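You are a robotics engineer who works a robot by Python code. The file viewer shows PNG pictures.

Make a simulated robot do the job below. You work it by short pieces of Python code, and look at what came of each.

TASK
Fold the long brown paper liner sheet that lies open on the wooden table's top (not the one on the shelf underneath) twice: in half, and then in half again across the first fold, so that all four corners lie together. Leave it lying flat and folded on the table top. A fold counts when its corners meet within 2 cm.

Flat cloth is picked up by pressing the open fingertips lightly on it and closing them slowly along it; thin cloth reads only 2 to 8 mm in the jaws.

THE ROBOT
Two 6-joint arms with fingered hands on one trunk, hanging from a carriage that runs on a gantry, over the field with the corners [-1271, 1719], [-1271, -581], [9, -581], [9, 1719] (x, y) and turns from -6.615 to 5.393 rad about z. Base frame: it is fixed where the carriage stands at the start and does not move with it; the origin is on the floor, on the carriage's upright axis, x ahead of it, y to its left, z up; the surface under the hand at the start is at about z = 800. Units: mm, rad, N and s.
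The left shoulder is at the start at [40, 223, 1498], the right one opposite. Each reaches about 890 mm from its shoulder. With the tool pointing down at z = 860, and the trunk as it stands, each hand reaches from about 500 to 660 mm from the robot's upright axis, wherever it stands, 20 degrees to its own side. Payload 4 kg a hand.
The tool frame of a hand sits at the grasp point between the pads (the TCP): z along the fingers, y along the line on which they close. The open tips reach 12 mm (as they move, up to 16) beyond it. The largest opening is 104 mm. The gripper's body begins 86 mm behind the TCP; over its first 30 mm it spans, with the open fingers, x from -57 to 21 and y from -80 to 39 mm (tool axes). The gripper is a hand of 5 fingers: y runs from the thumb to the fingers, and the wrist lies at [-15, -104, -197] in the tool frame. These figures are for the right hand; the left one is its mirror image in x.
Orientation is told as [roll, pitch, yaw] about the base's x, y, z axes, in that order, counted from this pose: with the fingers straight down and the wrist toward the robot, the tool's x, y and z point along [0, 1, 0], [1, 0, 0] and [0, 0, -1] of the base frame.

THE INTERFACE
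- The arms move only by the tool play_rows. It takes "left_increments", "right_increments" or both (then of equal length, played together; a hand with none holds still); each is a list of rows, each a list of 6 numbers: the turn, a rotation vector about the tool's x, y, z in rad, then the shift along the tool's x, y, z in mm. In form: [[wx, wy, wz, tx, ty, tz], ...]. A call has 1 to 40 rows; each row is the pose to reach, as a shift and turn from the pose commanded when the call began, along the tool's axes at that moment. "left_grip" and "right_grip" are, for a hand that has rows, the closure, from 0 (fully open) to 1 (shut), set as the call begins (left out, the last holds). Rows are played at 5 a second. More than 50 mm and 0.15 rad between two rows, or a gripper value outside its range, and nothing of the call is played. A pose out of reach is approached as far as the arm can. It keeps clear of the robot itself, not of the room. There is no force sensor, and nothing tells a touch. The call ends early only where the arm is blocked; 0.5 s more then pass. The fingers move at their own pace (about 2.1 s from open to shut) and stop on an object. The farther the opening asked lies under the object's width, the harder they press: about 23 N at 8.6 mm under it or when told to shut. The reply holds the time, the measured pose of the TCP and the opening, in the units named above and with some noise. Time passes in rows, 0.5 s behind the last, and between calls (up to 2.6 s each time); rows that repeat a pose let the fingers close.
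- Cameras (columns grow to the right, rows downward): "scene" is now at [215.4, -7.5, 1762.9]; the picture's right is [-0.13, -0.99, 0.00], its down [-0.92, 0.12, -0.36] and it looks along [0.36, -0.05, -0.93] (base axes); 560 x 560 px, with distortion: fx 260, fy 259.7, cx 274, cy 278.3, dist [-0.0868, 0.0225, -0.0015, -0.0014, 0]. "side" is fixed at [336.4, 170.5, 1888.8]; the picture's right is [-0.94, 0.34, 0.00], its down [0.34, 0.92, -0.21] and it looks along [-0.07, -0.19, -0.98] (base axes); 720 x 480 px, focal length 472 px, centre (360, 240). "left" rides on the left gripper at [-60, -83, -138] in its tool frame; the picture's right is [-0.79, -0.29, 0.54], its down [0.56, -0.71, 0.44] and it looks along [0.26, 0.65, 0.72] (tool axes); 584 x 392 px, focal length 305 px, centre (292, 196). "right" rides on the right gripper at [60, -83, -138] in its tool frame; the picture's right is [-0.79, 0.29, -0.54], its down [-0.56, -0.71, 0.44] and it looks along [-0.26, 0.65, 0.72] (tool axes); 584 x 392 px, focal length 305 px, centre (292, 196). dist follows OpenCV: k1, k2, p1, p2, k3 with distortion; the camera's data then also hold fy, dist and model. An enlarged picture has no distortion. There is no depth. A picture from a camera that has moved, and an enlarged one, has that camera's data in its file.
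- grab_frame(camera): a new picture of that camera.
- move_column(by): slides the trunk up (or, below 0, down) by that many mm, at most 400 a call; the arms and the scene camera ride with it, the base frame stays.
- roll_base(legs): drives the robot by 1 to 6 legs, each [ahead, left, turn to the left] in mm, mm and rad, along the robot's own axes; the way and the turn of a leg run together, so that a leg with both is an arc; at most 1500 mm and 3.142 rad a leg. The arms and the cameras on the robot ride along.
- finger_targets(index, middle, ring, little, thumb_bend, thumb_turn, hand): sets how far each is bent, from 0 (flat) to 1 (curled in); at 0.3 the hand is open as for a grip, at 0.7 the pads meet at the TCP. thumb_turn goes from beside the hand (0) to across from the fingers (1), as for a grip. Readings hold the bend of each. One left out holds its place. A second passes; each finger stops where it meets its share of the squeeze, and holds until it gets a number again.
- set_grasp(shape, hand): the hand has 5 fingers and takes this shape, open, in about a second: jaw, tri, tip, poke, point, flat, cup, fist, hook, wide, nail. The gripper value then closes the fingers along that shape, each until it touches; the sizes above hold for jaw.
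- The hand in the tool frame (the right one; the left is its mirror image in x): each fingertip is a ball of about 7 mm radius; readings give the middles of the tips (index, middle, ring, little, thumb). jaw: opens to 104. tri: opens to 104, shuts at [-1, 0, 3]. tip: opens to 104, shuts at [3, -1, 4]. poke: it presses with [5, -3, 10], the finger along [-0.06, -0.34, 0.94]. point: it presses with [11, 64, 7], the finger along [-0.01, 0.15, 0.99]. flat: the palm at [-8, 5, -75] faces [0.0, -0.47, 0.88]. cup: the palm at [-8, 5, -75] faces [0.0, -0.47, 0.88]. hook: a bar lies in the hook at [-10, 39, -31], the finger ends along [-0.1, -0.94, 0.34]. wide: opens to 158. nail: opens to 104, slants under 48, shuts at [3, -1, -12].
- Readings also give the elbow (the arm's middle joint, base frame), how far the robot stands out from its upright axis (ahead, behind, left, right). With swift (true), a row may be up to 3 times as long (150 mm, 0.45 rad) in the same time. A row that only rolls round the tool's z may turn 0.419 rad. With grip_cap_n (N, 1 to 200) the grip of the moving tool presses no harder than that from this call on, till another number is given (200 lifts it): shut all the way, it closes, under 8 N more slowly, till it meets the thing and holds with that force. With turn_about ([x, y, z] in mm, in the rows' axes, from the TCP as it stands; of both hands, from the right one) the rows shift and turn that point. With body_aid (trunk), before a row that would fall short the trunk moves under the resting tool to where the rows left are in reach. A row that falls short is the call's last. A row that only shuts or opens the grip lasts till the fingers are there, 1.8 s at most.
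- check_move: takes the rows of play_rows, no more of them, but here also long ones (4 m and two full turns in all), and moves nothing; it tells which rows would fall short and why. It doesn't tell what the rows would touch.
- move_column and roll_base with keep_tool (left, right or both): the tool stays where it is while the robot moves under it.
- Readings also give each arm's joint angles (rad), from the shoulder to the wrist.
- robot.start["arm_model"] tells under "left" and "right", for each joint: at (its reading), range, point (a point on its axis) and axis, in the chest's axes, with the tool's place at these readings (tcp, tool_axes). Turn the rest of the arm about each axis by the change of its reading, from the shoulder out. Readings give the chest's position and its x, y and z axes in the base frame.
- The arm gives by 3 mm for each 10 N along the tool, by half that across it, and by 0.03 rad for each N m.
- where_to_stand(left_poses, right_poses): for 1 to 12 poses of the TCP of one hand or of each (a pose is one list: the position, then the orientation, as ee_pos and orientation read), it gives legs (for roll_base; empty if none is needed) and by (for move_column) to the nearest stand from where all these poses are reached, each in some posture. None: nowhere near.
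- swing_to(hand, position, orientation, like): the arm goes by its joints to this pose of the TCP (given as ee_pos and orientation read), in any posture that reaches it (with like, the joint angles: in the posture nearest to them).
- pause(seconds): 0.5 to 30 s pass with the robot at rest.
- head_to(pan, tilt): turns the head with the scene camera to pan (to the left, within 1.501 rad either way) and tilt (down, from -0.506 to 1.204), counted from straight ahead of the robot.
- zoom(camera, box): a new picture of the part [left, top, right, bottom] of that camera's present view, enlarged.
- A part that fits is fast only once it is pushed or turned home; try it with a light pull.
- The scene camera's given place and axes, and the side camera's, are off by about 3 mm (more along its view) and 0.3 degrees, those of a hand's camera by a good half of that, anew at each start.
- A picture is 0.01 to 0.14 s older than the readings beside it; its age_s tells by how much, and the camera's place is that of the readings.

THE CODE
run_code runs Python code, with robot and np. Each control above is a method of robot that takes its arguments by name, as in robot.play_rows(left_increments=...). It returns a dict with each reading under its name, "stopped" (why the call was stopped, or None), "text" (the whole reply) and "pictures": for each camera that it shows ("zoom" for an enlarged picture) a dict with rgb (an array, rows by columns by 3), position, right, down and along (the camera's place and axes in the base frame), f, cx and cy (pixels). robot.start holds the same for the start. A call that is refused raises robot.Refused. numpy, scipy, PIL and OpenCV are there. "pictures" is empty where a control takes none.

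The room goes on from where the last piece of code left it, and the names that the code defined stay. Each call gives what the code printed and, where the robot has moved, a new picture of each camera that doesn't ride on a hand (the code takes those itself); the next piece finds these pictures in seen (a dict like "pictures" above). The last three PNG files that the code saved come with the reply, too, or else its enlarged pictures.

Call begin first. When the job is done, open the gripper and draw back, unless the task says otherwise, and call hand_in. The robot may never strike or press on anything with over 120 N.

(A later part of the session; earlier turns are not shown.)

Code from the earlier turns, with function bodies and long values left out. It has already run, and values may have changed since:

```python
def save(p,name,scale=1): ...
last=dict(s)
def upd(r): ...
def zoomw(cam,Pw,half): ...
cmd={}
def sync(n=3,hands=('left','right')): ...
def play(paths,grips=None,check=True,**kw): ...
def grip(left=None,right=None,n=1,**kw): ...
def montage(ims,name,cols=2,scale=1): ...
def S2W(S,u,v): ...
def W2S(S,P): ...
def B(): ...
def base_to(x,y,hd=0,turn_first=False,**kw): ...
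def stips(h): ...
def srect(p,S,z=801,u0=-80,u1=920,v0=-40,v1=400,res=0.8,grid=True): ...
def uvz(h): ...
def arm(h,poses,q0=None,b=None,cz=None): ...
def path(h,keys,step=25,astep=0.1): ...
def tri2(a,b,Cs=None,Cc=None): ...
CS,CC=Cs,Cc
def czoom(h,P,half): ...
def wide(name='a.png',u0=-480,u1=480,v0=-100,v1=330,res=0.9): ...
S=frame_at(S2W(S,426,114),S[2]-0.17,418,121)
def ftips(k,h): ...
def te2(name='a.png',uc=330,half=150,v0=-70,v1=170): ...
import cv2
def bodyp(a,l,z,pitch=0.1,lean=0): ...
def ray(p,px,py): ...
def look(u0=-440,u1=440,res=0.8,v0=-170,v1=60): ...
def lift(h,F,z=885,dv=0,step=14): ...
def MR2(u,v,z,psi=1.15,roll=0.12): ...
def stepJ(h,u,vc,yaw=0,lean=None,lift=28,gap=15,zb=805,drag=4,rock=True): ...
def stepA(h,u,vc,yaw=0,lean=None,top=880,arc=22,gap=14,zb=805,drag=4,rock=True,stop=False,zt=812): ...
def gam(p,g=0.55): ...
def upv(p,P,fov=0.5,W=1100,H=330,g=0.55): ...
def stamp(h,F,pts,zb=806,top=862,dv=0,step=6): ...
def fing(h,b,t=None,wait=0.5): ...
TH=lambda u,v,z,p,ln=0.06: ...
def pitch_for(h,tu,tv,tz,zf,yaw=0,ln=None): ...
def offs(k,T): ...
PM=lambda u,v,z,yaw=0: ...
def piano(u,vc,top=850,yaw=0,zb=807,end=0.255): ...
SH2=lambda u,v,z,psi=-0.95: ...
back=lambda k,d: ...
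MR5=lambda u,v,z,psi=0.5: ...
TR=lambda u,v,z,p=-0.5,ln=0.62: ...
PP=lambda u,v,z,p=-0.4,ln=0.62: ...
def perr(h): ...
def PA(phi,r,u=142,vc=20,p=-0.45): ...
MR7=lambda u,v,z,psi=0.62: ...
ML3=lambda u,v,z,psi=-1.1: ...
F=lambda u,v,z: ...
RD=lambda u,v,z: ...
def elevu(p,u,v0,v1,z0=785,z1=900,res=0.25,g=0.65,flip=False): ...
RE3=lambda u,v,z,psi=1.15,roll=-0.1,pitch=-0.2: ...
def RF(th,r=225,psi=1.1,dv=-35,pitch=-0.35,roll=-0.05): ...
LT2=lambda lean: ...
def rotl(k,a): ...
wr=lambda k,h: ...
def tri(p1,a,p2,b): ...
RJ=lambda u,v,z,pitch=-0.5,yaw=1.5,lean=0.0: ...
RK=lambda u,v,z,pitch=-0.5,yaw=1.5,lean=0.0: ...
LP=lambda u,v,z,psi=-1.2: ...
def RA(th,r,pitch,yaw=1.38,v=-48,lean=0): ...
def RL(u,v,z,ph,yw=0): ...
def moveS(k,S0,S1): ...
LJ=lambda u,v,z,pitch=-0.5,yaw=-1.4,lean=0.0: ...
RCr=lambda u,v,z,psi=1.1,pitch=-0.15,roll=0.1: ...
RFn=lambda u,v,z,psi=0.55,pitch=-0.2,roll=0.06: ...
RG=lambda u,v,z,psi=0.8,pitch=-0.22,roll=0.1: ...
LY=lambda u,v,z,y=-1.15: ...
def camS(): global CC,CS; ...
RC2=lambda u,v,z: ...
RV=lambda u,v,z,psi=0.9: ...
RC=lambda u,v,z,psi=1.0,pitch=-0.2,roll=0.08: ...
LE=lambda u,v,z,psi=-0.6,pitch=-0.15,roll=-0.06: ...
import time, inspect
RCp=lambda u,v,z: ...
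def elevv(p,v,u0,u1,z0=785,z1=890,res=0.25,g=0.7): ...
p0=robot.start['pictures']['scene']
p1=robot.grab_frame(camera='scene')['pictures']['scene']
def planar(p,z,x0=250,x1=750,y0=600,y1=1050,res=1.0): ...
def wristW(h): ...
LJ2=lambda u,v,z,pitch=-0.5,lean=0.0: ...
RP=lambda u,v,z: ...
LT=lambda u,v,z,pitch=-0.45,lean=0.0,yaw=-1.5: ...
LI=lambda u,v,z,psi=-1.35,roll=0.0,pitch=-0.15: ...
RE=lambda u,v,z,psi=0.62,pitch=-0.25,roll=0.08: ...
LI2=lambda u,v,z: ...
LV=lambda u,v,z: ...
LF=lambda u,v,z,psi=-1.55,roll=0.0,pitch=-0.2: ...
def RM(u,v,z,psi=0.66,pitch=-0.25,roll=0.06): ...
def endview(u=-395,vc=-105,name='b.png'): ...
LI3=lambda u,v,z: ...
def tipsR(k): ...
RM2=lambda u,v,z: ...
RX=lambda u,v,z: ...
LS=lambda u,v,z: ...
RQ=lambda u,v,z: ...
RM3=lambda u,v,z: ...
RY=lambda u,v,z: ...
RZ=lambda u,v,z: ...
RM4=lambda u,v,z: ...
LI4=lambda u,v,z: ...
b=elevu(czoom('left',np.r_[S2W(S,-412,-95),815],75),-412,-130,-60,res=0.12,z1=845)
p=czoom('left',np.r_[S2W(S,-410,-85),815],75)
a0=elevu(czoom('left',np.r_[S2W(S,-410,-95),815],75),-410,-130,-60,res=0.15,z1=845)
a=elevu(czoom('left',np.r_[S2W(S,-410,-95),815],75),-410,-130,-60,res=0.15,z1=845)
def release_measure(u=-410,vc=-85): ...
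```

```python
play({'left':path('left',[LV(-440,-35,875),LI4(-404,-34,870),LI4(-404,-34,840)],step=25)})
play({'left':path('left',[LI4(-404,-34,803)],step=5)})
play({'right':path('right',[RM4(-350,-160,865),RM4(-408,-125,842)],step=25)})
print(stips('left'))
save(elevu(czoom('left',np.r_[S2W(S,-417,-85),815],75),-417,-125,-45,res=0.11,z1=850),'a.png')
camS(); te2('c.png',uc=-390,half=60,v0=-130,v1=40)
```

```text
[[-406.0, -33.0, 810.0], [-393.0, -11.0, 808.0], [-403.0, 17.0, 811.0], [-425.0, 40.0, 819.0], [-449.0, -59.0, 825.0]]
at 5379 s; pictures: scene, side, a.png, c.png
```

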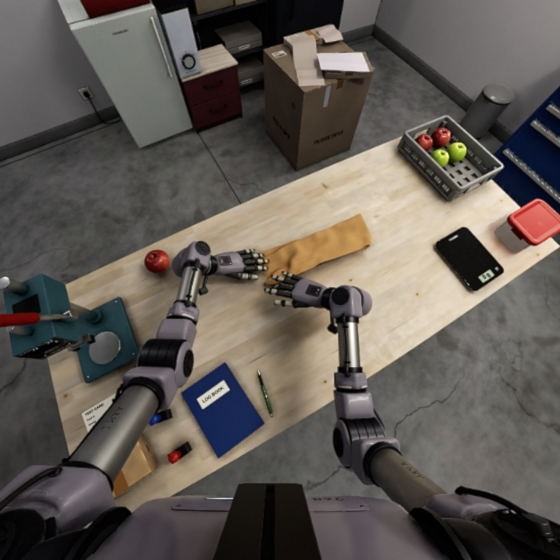

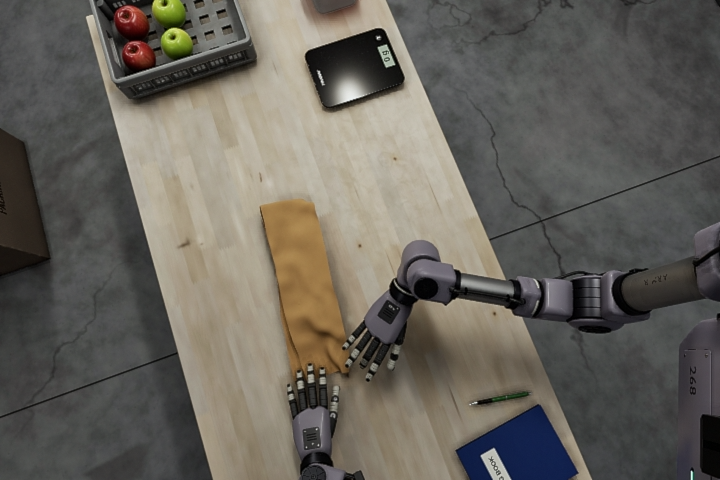

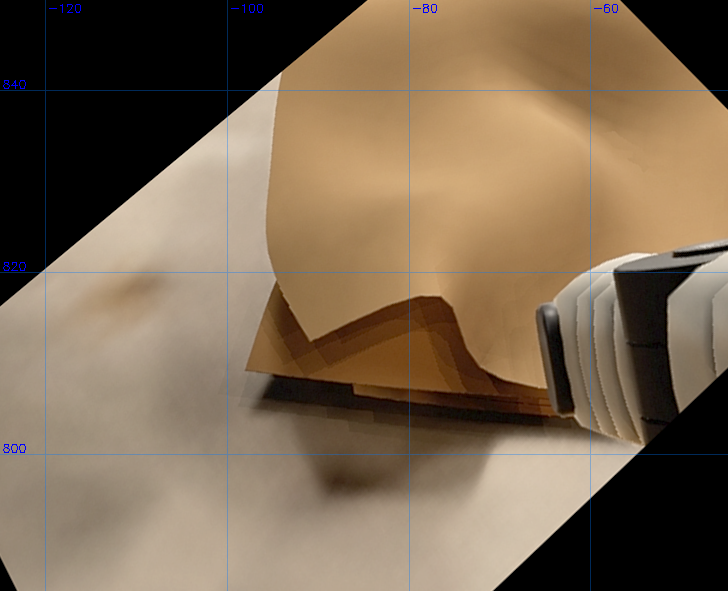

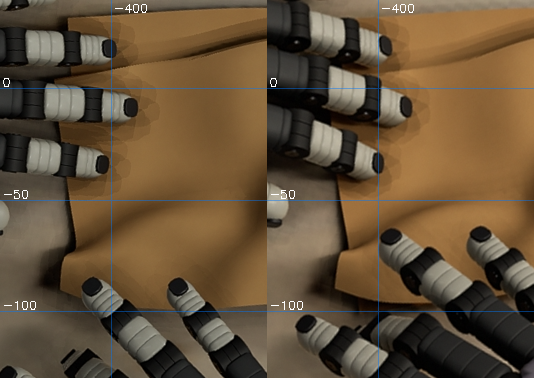

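```python
def release_L(u=-415,vc=-85):
    c=ftips(cmd['left'],'left')[0]
    play({'left':path('left',[LI4(c[0],c[1],825),LI4(c[0],c[1],865)],step=8)})
    play({'left':path('left',[LV(-450,-35,875),LV(-450,-28,850)],step=15)})
    p=czoom('left',np.r_[S2W(S,u,vc),815],75)
    save(elevu(p,u,vc-45,vc+45,res=0.1,z1=845),'c.png'); print(W2S(S,p['position']),p['position'][2])
    camS(); te2('b.png',uc=-380,half=80,v0=-130,v1=50); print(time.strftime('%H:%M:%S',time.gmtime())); return p
play({'right':path('right',[RM4(-350,-170,870)],step=25)})
pL1=release_L()
```

```text
(np.float64(-643.9523172158824), np.float64(-120.50735725380221)) 904.7
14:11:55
at 5384 s; pictures: scene, side, c.png, b.png
```

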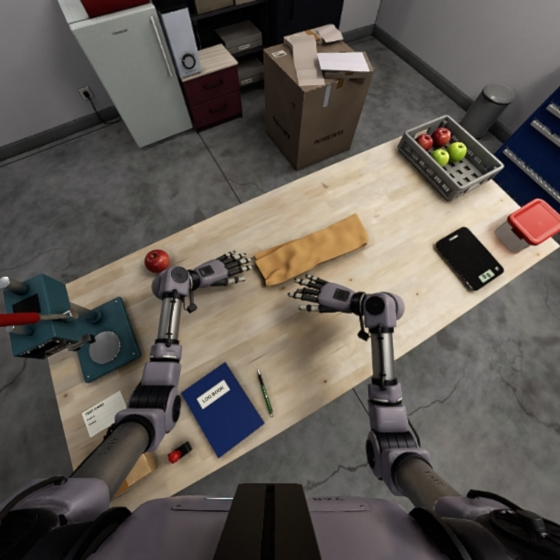

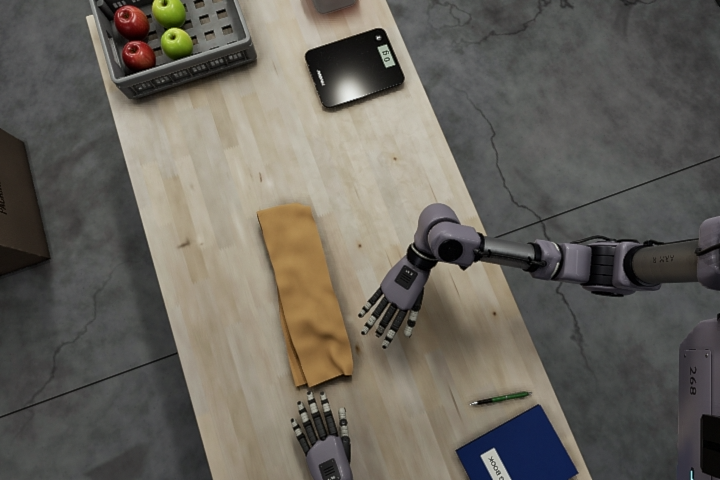

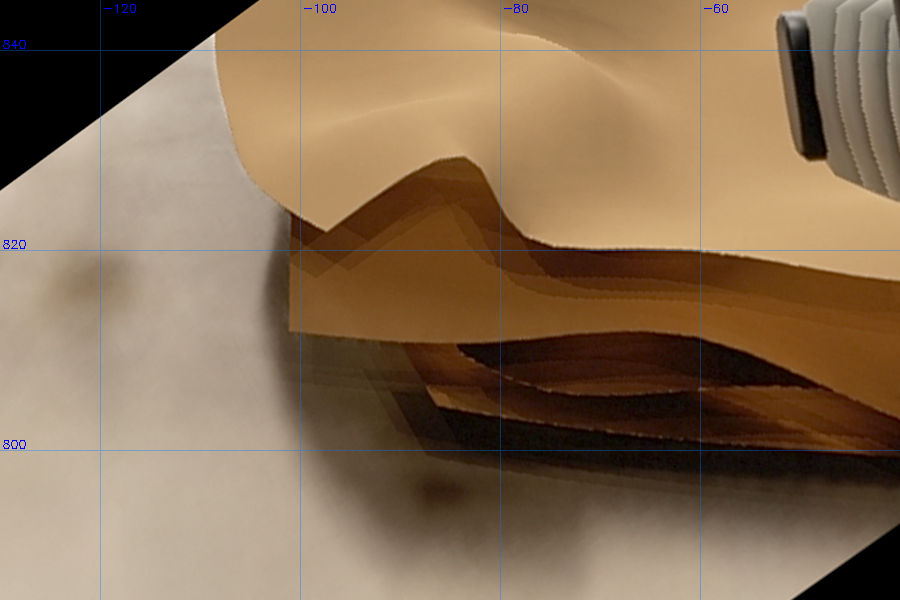

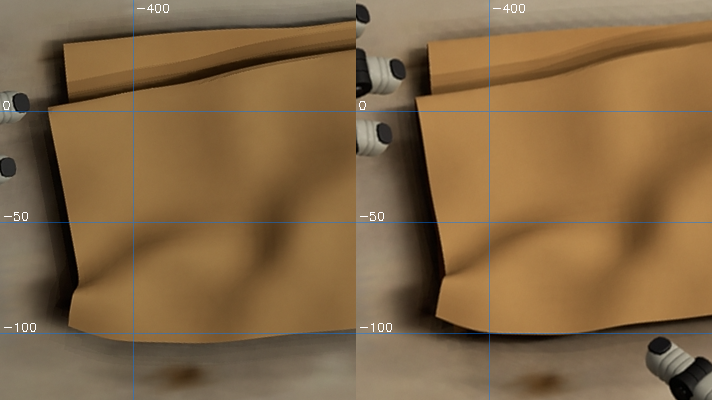

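```python
play({'left':path('left',[LV(-450,-35,875),LI4(-411,-37,870),LI4(-411,-37,840)],step=25)})
play({'left':path('left',[LI4(-411,-37,803)],step=5)})
RM5=lambda u,v,z: RM(u,v,z,psi=0.88,roll=0.1,pitch=-0.3)
play({'right':path('right',[RM5(-415,-120,840)],step=25)})
ev_=lambda: elevu(czoom('left',np.r_[S2W(S,-425,-80),815],75),-425,-115,-45,res=0.15,z1=845)
a0=ev_()
play({'right':path('right',[RM5(-419,-99,826)],step=8)})
play({'right':path('right',[RM5(-419,-99,806)],step=3)})
a1=ev_()
play({'right':path('right',[RM5(-419,-82,806)],step=2)})
print(stips('right')[1],stips('left')[0])
montage([a0,a1,ev_()],'a.png',cols=3)
camS(); te2('c.png',uc=-400,half=50,v0=-120,v1=30)
```

```text
[-419.0, -80.0, 808.0] [-413.0, -37.0, 810.0]
at 5394 s; pictures: scene, side, a.png, c.png
```

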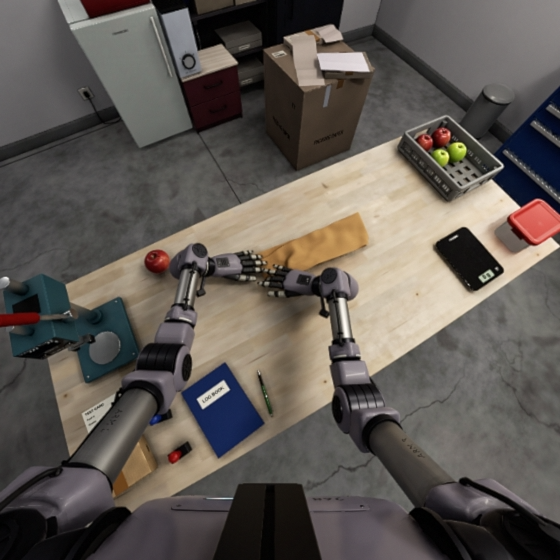

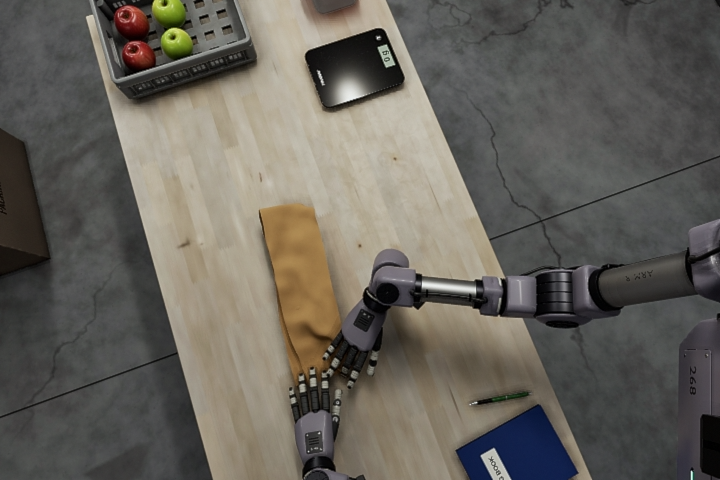

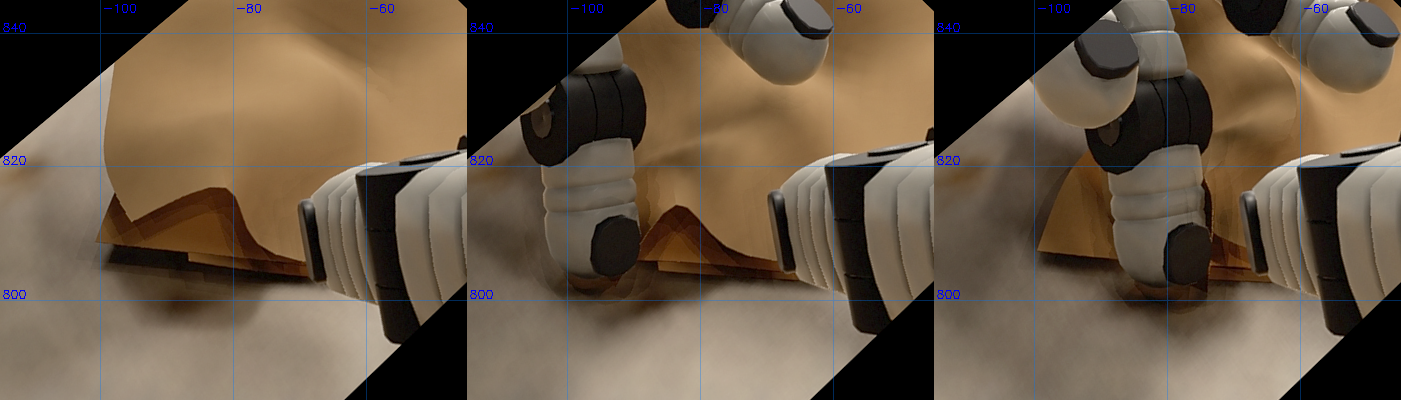

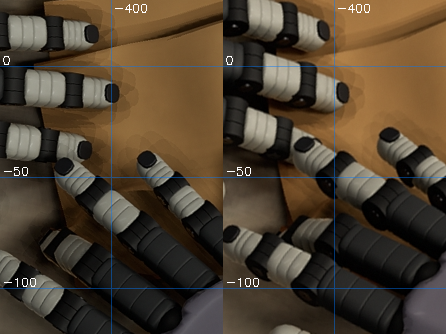

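```python
play({'right':path('right',[RM5(-419,-86,811),RM5(-419,-112,815),RM5(-412,-135,845),RM5(-345,-175,875)],step=6)})
pL1=release_L(-425,-85)
```

```text
(np.float64(-642.5381193044382), np.float64(-118.04158267625735)) 905.8
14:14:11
at 5404 s; pictures: scene, side, c.png, b.png
```

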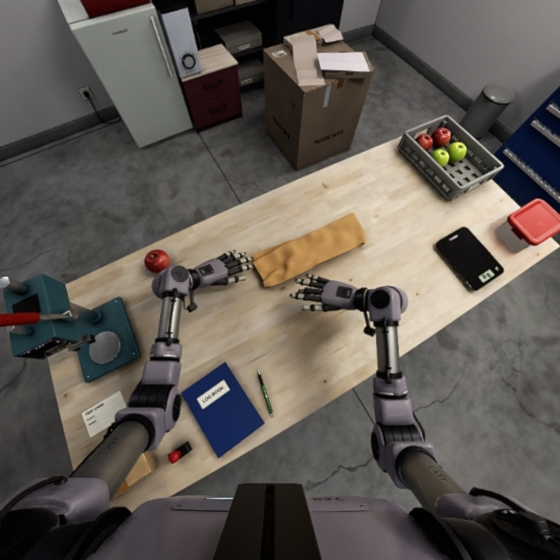

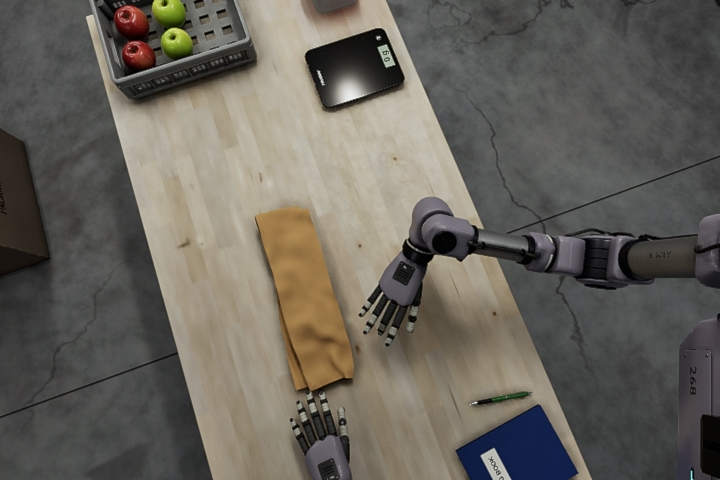

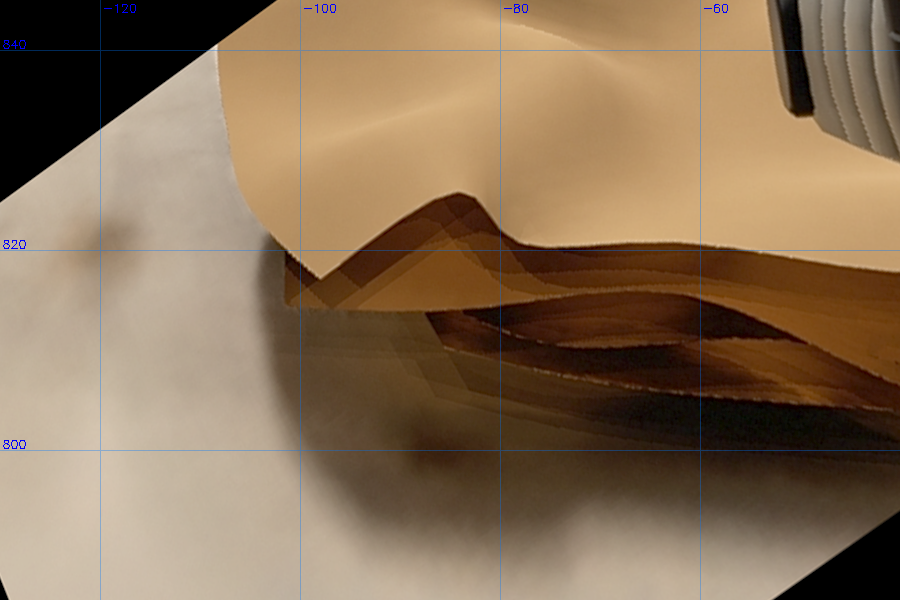

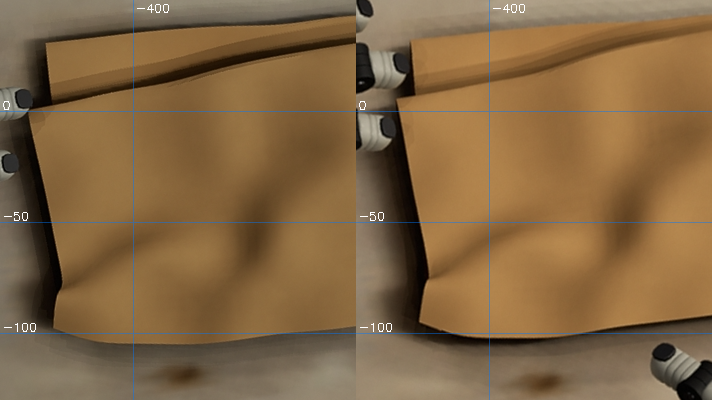

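```python
k2=LI(-462,-105,838,psi=-1.15,roll=0.0,pitch=-0.42)
print(np.round(ftips(k2,'left')), np.round(arm('left',[k2]),2))
pA=czoom('left',np.r_[S2W(S,-430,-92),816],50)
play({'left':path('left',[LV(-468,-40,852),k2],step=20)})
upd(robot.pause(seconds=0.6))
pB=czoom('left',np.r_[S2W(S,-430,-92),816],50)
print(W2S(S,pB['position']),pB['position'][2])
def gridim(p):
    im=np.ascontiguousarray(cv2.resize(gam(p['rgb'],0.5),None,fx=1.5,fy=1.5,interpolation=cv2.INTER_CUBIC)); return im
save(gridim(pA),'a.png'); save(gridim(pB),'b.png')
```

```text
[[-462. -105.  838.]
 [-462.  -78.  838.]
 [-481.  -60.  839.]
 [-515.  -49.  840.]
 [-493. -146.  842.]] [[ 0.    0.32  0.42 -0.11  0.02  0.    1.6   0.99 -0.88 -1.22]]
(np.float64(-637.3770129237671), np.float64(-235.48898784524098)) 869.9
at 5406 s; pictures: scene, side, a.png, b.png
```

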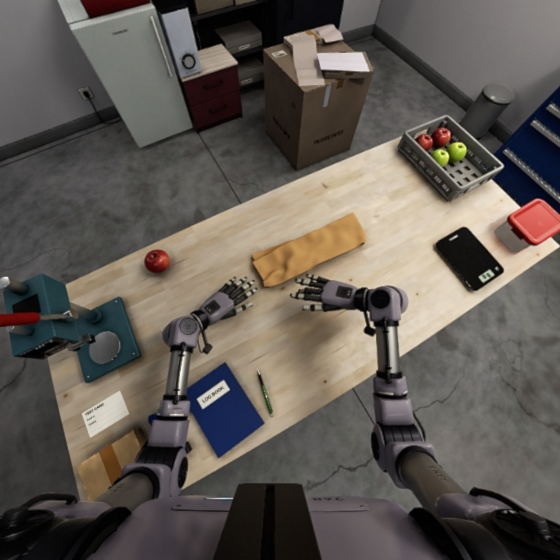

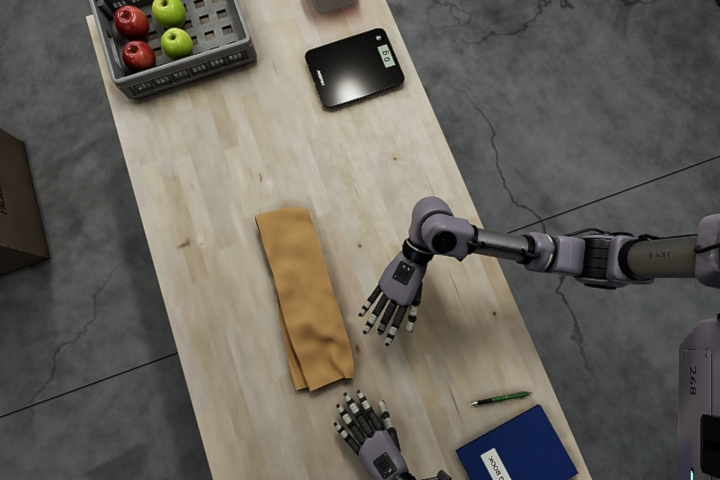

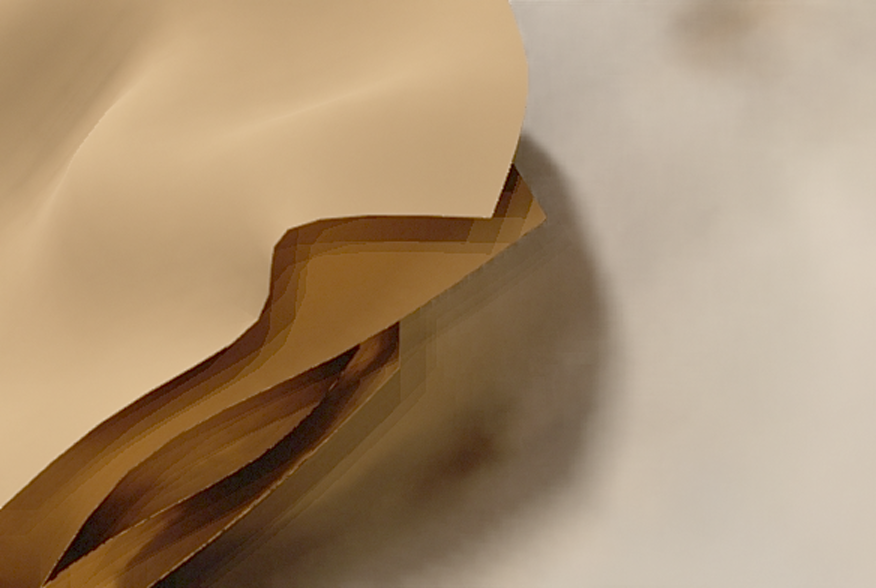

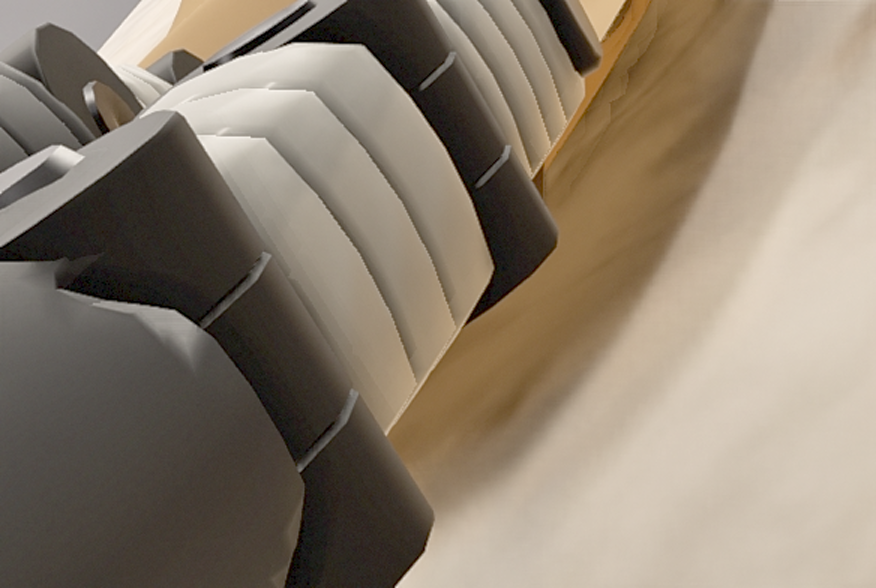

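```python
k3=LI(-495,-50,838,psi=-0.85,roll=0.0,pitch=-0.42)
print(np.round(arm('left',[k3]),2),wr(k3,'left'))
play({'left':path('left',[k3],step=20)})
upd(robot.pause(seconds=0.6))
pB=czoom('left',np.r_[S2W(S,-430,-92),816],50)
print(W2S(S,pB['position']),pB['position'][2])
save(gridim(pB),'b.png')
```

```text
[[ 0.    0.28  0.39 -0.14 -0.02  0.    1.61  0.8  -0.63 -0.97]] [-705. -195.  914.]
(np.float64(-624.0591894463669), np.float64(-225.36399017488034)) 869.5
at 5408 s; pictures: scene, side, b.png
```

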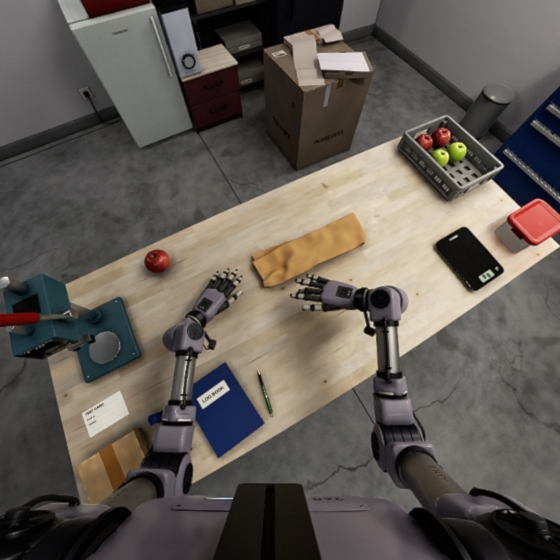

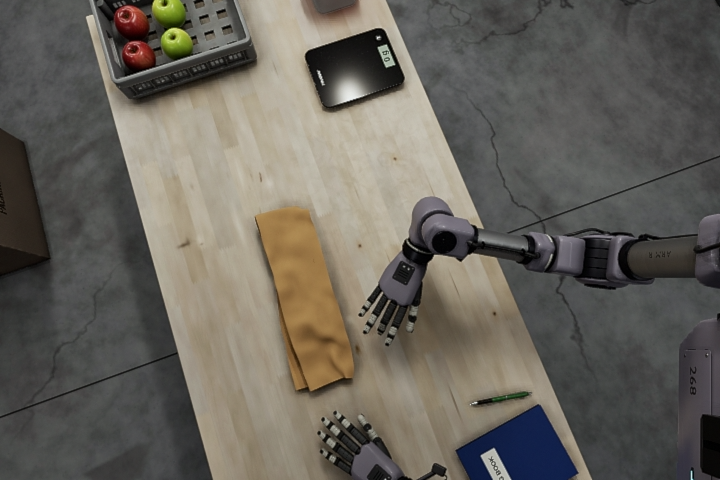

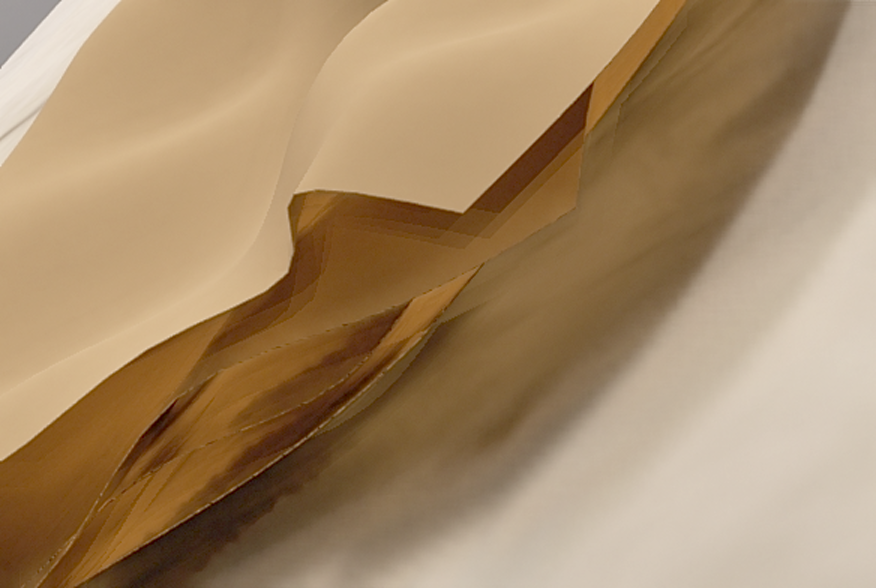

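```python
def tri3(p1,a,p2,b):
    o1,d1=ray(p1,a[0]/1.5,a[1]/1.5); o2,d2=ray(p2,b[0]/1.5,b[1]/1.5); A=np.c_[d1,-d2]; t=np.linalg.lstsq(A,o2-o1,rcond=None)[0]; P1=o1+t[0]*d1; P2=o2+t[1]*d2; P=(P1+P2)/2
    return np.r_[W2S(S,P),P[2],np.linalg.norm(P1-P2)]
def dists(C):
    for n,c in C.items(): print(n,np.round(c,1))
    ns=list(C); print({a+'-'+b:round(float(np.linalg.norm(C[a][:3]-C[b][:3])),1) for i,a in enumerate(ns) for b in ns[i+1:]})
C={'B':tri3(pA,(493,217),pB,(463,212)),'Bp':tri3(pA,(546,220),pB,(577,207)),'A':tri3(pA,(398,366),pB,(438,320)),'Ap':tri3(pA,(360,346),pB,(410,302))}
dists(C)
```

```text
B [-432.3  -99.1  820.7    1.5]
Bp [-422.5 -101.5  814.     1.6]
A [-424.   -85.8  811.2    2.4]
Ap [-422.8  -83.9  813.7    1.7]
{'B-Bp': 12.2, 'B-A': 18.3, 'B-Ap': 19.2, 'Bp-A': 16.0, 'Bp-Ap': 17.7, 'A-Ap': 3.4}
at 5408 s; pictures: none, as the robot has not moved
```

```python
LFn=lambda u,v,z: LI(u,v,z,psi=-1.45,roll=0.12,pitch=-0.15)
kf=LFn(-424,44,808.5); q=arm('left',[LFn(-424,52,860),kf]); print(np.round(q,2)); print(np.round(ftips(kf,'left')))
if q[:,0].max()<0.01:
    play({'left':path('left',[LI(-490,-20,875,psi=-1.2,pitch=-0.25),LFn(-430,50,870),LFn(-424,50,825)],step=25)})
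    play({'left':path('left',[LFn(-424,47,808.5),LFn(-424,42,808.5)],step=4)})
    play({'right':path('right',[RM5(-420,-135,835),RM5(-420,-120,818)],step=15)})
    print(stips('left'),stips('right')[1])
    camS(); te2('a.png',uc=-400,half=70,v0=-140,v1=70)
```

```text
[[ 0.    0.23  0.43  0.59  0.03  0.    0.91  0.76 -1.13 -1.38]
 [ 0.    0.1   0.43  0.69  0.03  0.    0.57  0.87 -0.96 -1.58]]
[[-424.   44.  808.]
 [-416.   70.  809.]
 [-429.   92.  815.]
 [-456.  112.  826.]
 [-463.   12.  822.]]
[[-426.0, 41.0, 809.0], [-418.0, 66.0, 809.0], [-429.0, 89.0, 815.0], [-456.0, 109.0, 825.0], [-464.0, 8.0, 823.0]] [-421.0, -121.0, 820.0]
at 5415 s; pictures: scene, side, a.png
```

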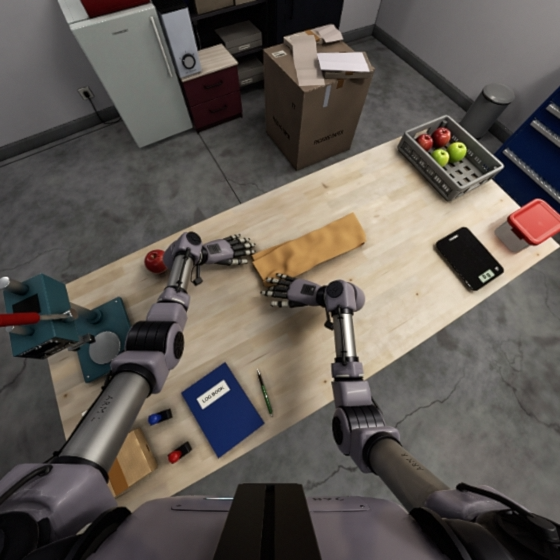

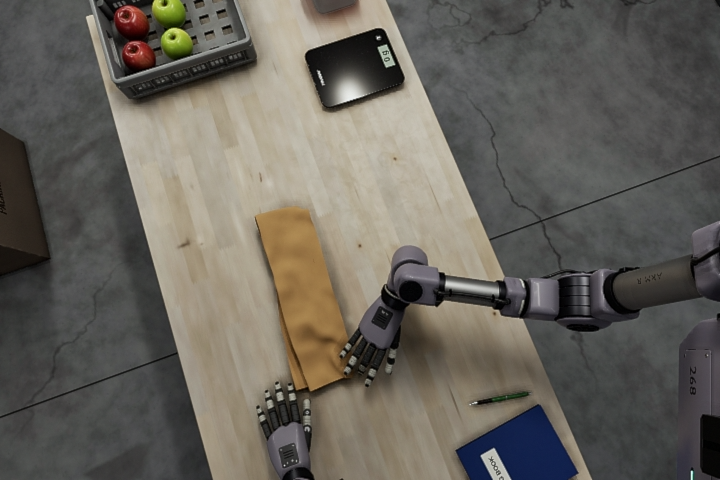

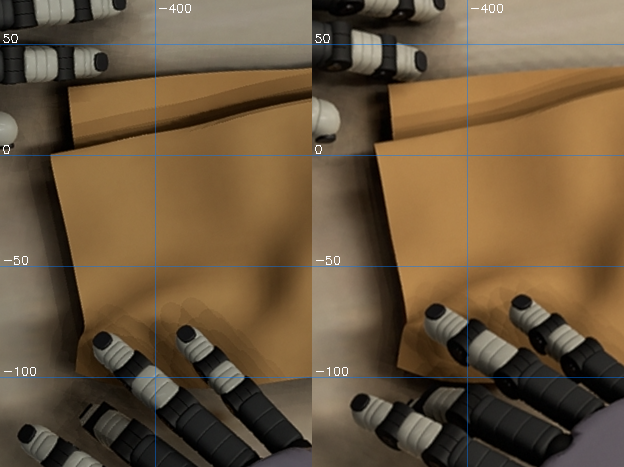

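```python
play({'right':path('right',[RM5(-414,-114,817),RM5(-416,-92,817)],step=2.5)})
def tv():
    p=zoomw('side',np.r_[S2W(S,-400,-35),800],60); return srect(p,S,z=801,u0=-470,u1=-300,v0=-140,v1=70,res=0.45)
a=tv()
play({'right':path('right',[RM5(-414,-112,817),RM5(-412,-125,818)],step=2)})
play({'right':path('right',[RM5(-345,-175,870)],step=20)})
b=tv()
play({'left':path('left',[LFn(-424,50,810),LFn(-430,55,870)],step=10)})
play({'left':path('left',[LV(-465,-20,875),LV(-462,-28,850)],step=20)})
upd(robot.pause(seconds=2))
c=tv(); montage([a,b,c],'a.png',cols=3)
pA=czoom('left',np.r_[S2W(S,-430,-90),816],50); save(gridim(pA),'b.png')
play({'left':path('left',[LI(-495,-46,838,psi=-0.85,roll=0.0,pitch=-0.42)],step=20)})
upd(robot.pause(seconds=0.6))
pB=czoom('left',np.r_[S2W(S,-430,-90),816],50); save(gridim(pB),'c.png')
```

```text
at 5431 s; pictures: scene, side, a.png, b.png, c.png
```

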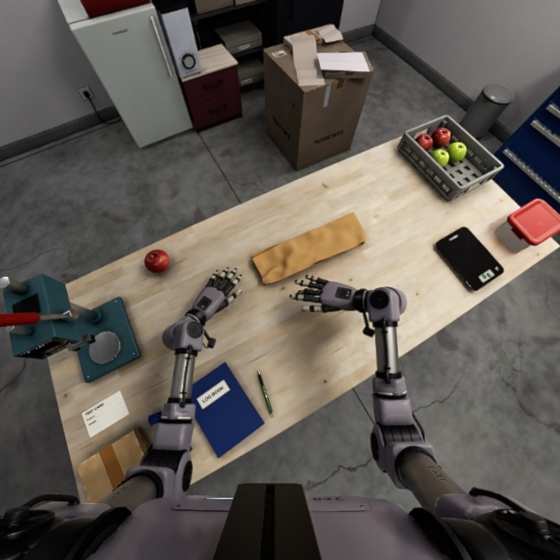

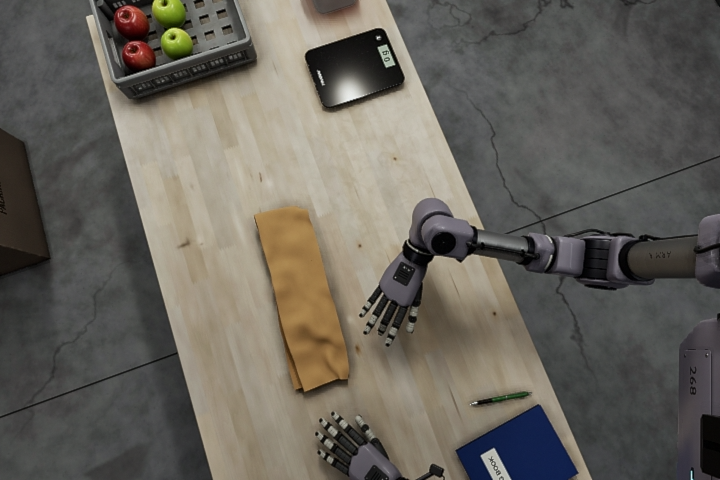

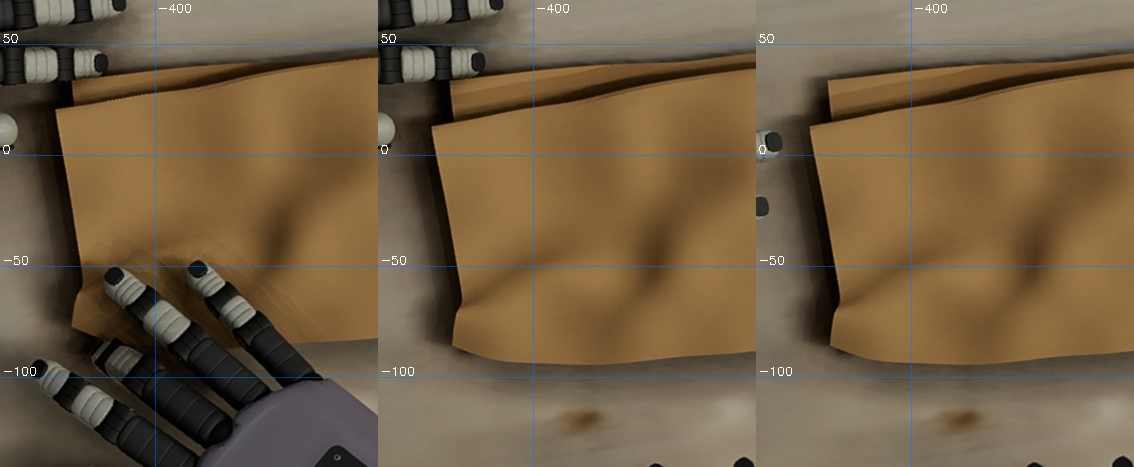

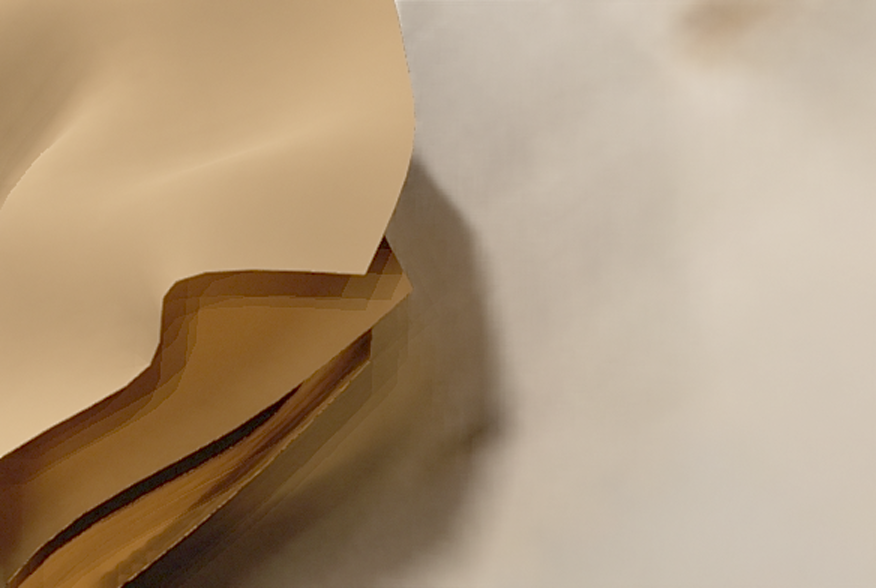

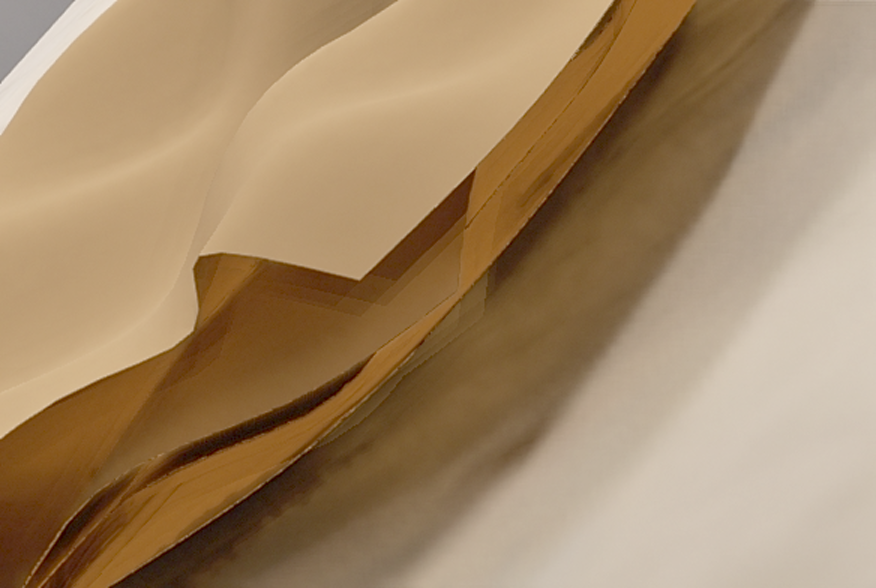

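```python
C={'B':tri3(pA,(366,273),pB,(360,280)),'Bp':tri3(pA,(412,289),pB,(458,291)),'A':tri3(pA,(370,360),pB,(413,353)),'Ap_last_seen':tri3(pA,(300,385),pB,(372,356))}
dists(C)
upd(robot.pause(seconds=15))
pB2=czoom('left',np.r_[S2W(S,-430,-90),816],50); save(gridim(pB2),'c.png')
camS(); wide('b.png',-480,40,-150,110,res=0.55); print(CS, CC)
```

```text
B [-431.8  -86.1  821.2    1.2]
Bp [-422.9  -87.3  814.2    1.3]
A [-424.3  -81.3  811.5    0.9]
Ap_last_seen [-419.6  -74.3  811.5    0.4]
{'B-Bp': 11.4, 'B-A': 13.2, 'B-Ap_last_seen': 19.6, 'Bp-A': 6.7, 'Bp-Ap_last_seen': 13.7, 'A-Ap_last_seen': 8.5}
[-358.31  -128.194 1888.8  ] [-497.84  -381.858 1630.   ]
at 5446 s; pictures: scene, side, c.png, b.png
```

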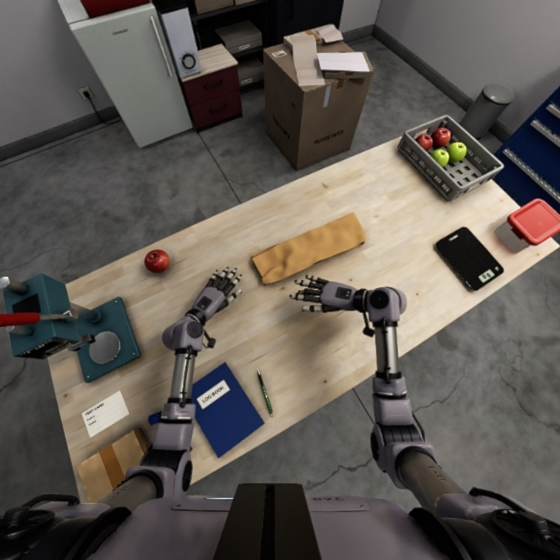

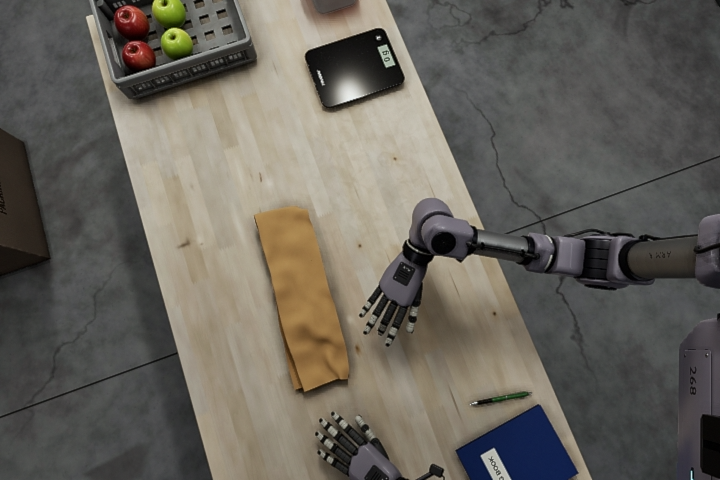

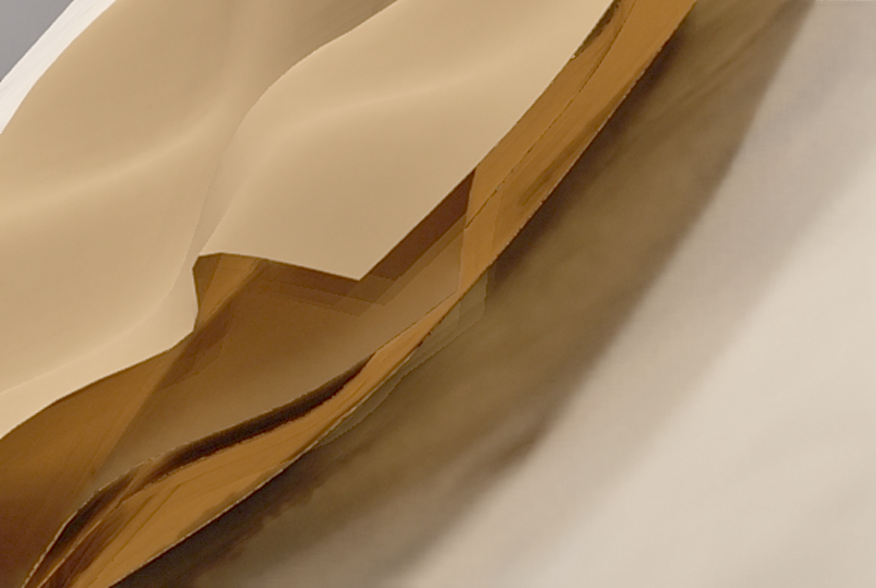

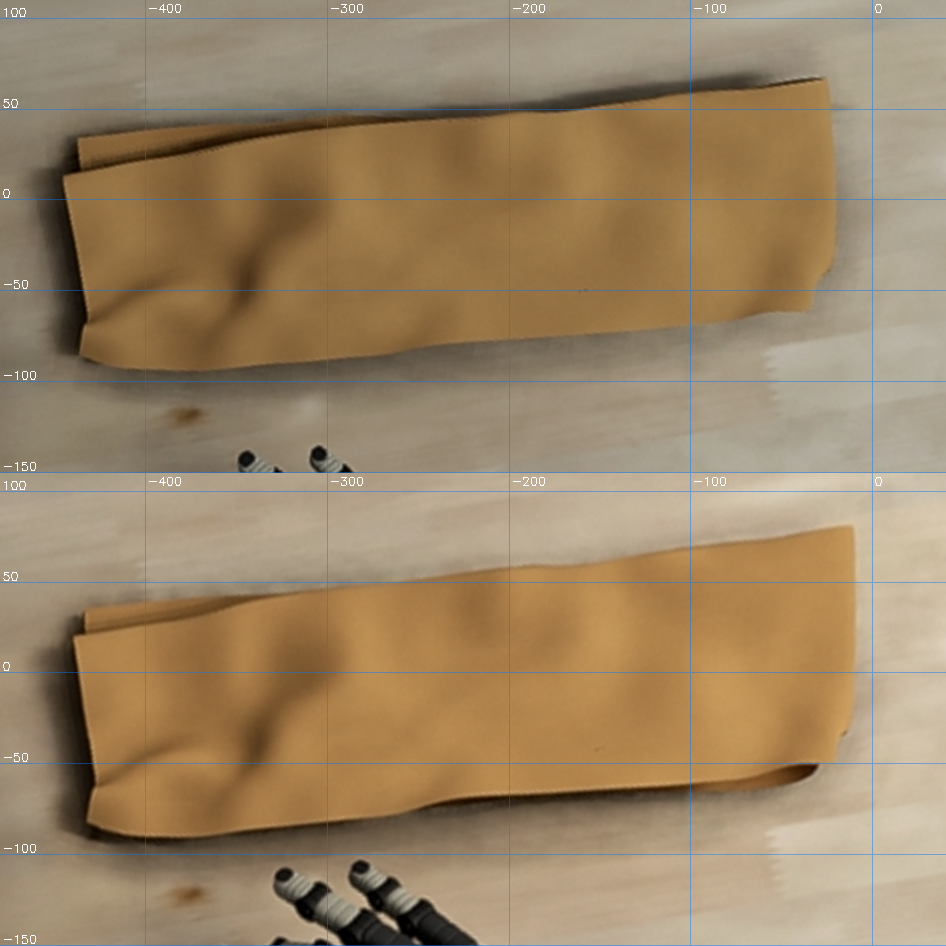

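```python
print(np.round(tri2(np.array([-26,66.]),np.array([-10,81.]))),np.round(tri2(np.array([-35,-61.]),np.array([-20,-50.]))))
play({'left':path('left',[LI(-480,-70,960,psi=-0.7,pitch=-0.25)],step=30)})
play({'right':path('right',[RC(-260,-190,970,0.7)],step=30)})
for h in ('left','right'):
    upd(robot.set_grasp(shape='jaw',hand=h))
sync(); grip(left=0.0,right=0.0,n=3)
for h,s in (('left',1),('right',-1)):
    try:
        k=bodyp(470,s*235,1030,-0.1,0); play({h:path(h,[k],step=30)})
    except Exception as e: print(h,e)
print(uvz('left'),uvz('right'),wristW('left'),last['left_opening'] if 'left_opening' in last else [k for k in last if 'open' in k])
p1=robot.grab_frame(camera='side')['pictures']['side']; p0=robot.start['pictures']['side']
montage([p0,p1],'a.png')
ps0=robot.start['pictures']['scene']; ps1=robot.grab_frame(camera='scene')['pictures']['scene']
montage([planar(p,810,x0=-60,x1=760,y0=-900,y1=1000,res=1.7) for p in (ps0,ps1)],'b.png',cols=1)
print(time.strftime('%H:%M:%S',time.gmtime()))
```

```text
[-38.  57. 846.   4.] [-45. -65. 842.   5.]
Traceback (most recent call last):
  File "code788", line 2, in <module>
    play({'left':path('left',[LI(-480,-70,960,psi=-0.7,pitch=-0.25)],step=30)})
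    ~~~~^^^^^^^^^^^^^^^^^^^^^^^^^^^^^^^^^^^^^^^^^^^^^^^^^^^^^^^^^^^^^^^^^^^^^^^
  File "code9", line 12, in play
    if bad: raise RuntimeError('would fall short: %s'%bad)
            ^^^^^^^^^^^^^^^^^^^^^^^^^^^^^^^^^^^^^^^^^^^^^^
RuntimeError: would fall short: [('left hand would fall short', "row 4, 5 (row 4: the arm would meet the robot's body; short by 31.0 mm and 0.052 rad; another posture of the arm reaches the last pose; with body_aid the robot looks for a place from which the rows are in reach)")]
at 5446 s; pictures: scene, side
```

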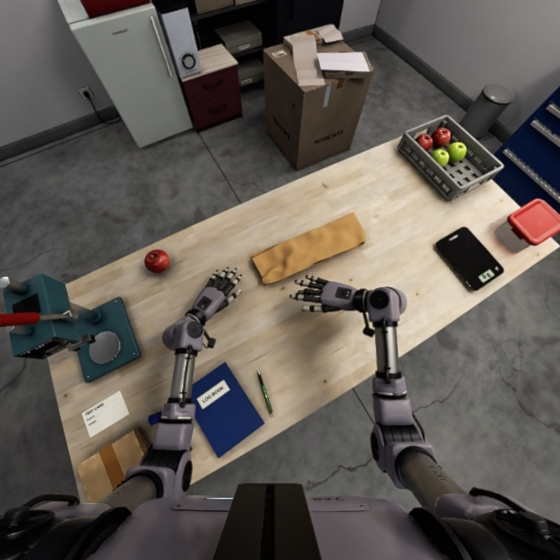

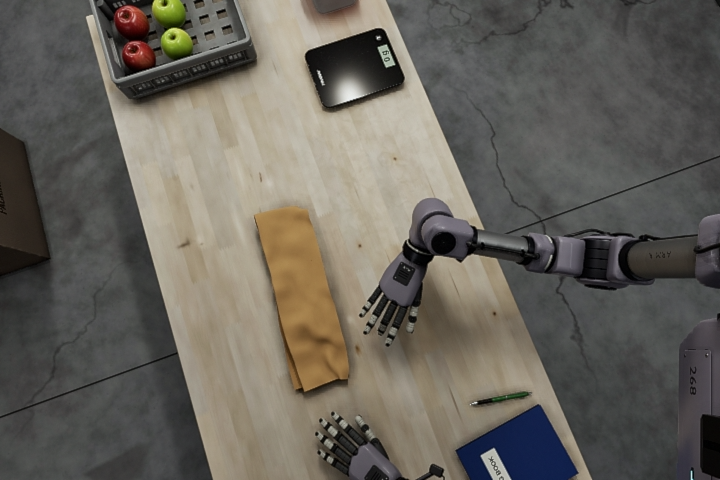

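```python
upd(robot.move_column(by=170)); sync()
for h in ('left','right'):
    upd(robot.set_grasp(shape='jaw',hand=h))
sync(); grip(left=0.0,right=0.0,n=3)
bx,by,bh=B(); print(wristW('left'),wristW('right'))
base_to(bx-170,by-110,bh); print(B(),last['stopped'],uvz('left'),uvz('right'),{k:last[k] for k in last if 'open' in k})
p1=robot.grab_frame(camera='side')['pictures']['side']; p0=robot.start['pictures']['side']
montage([p0,p1],'a.png')
ps0=robot.start['pictures']['scene']; ps1=robot.grab_frame(camera='scene')['pictures']['scene']
montage([planar(p,810,x0=-60,x1=760,y0=-900,y1=1000,res=1.7) for p in (ps0,ps1)],'b.png',cols=1)
camS(); wide('c.png',-480,40,-150,110,res=0.55)
```

```text
[ 331.  524. 1084.] [ 126.    3. 1174.]
[-249.5, 345.2, -0.498] None [-429.1 -236.6  947.1] [-164.8 -381.1 1019.2] {}
at 5464 s; pictures: scene, side, a.png, b.png, c.png
```

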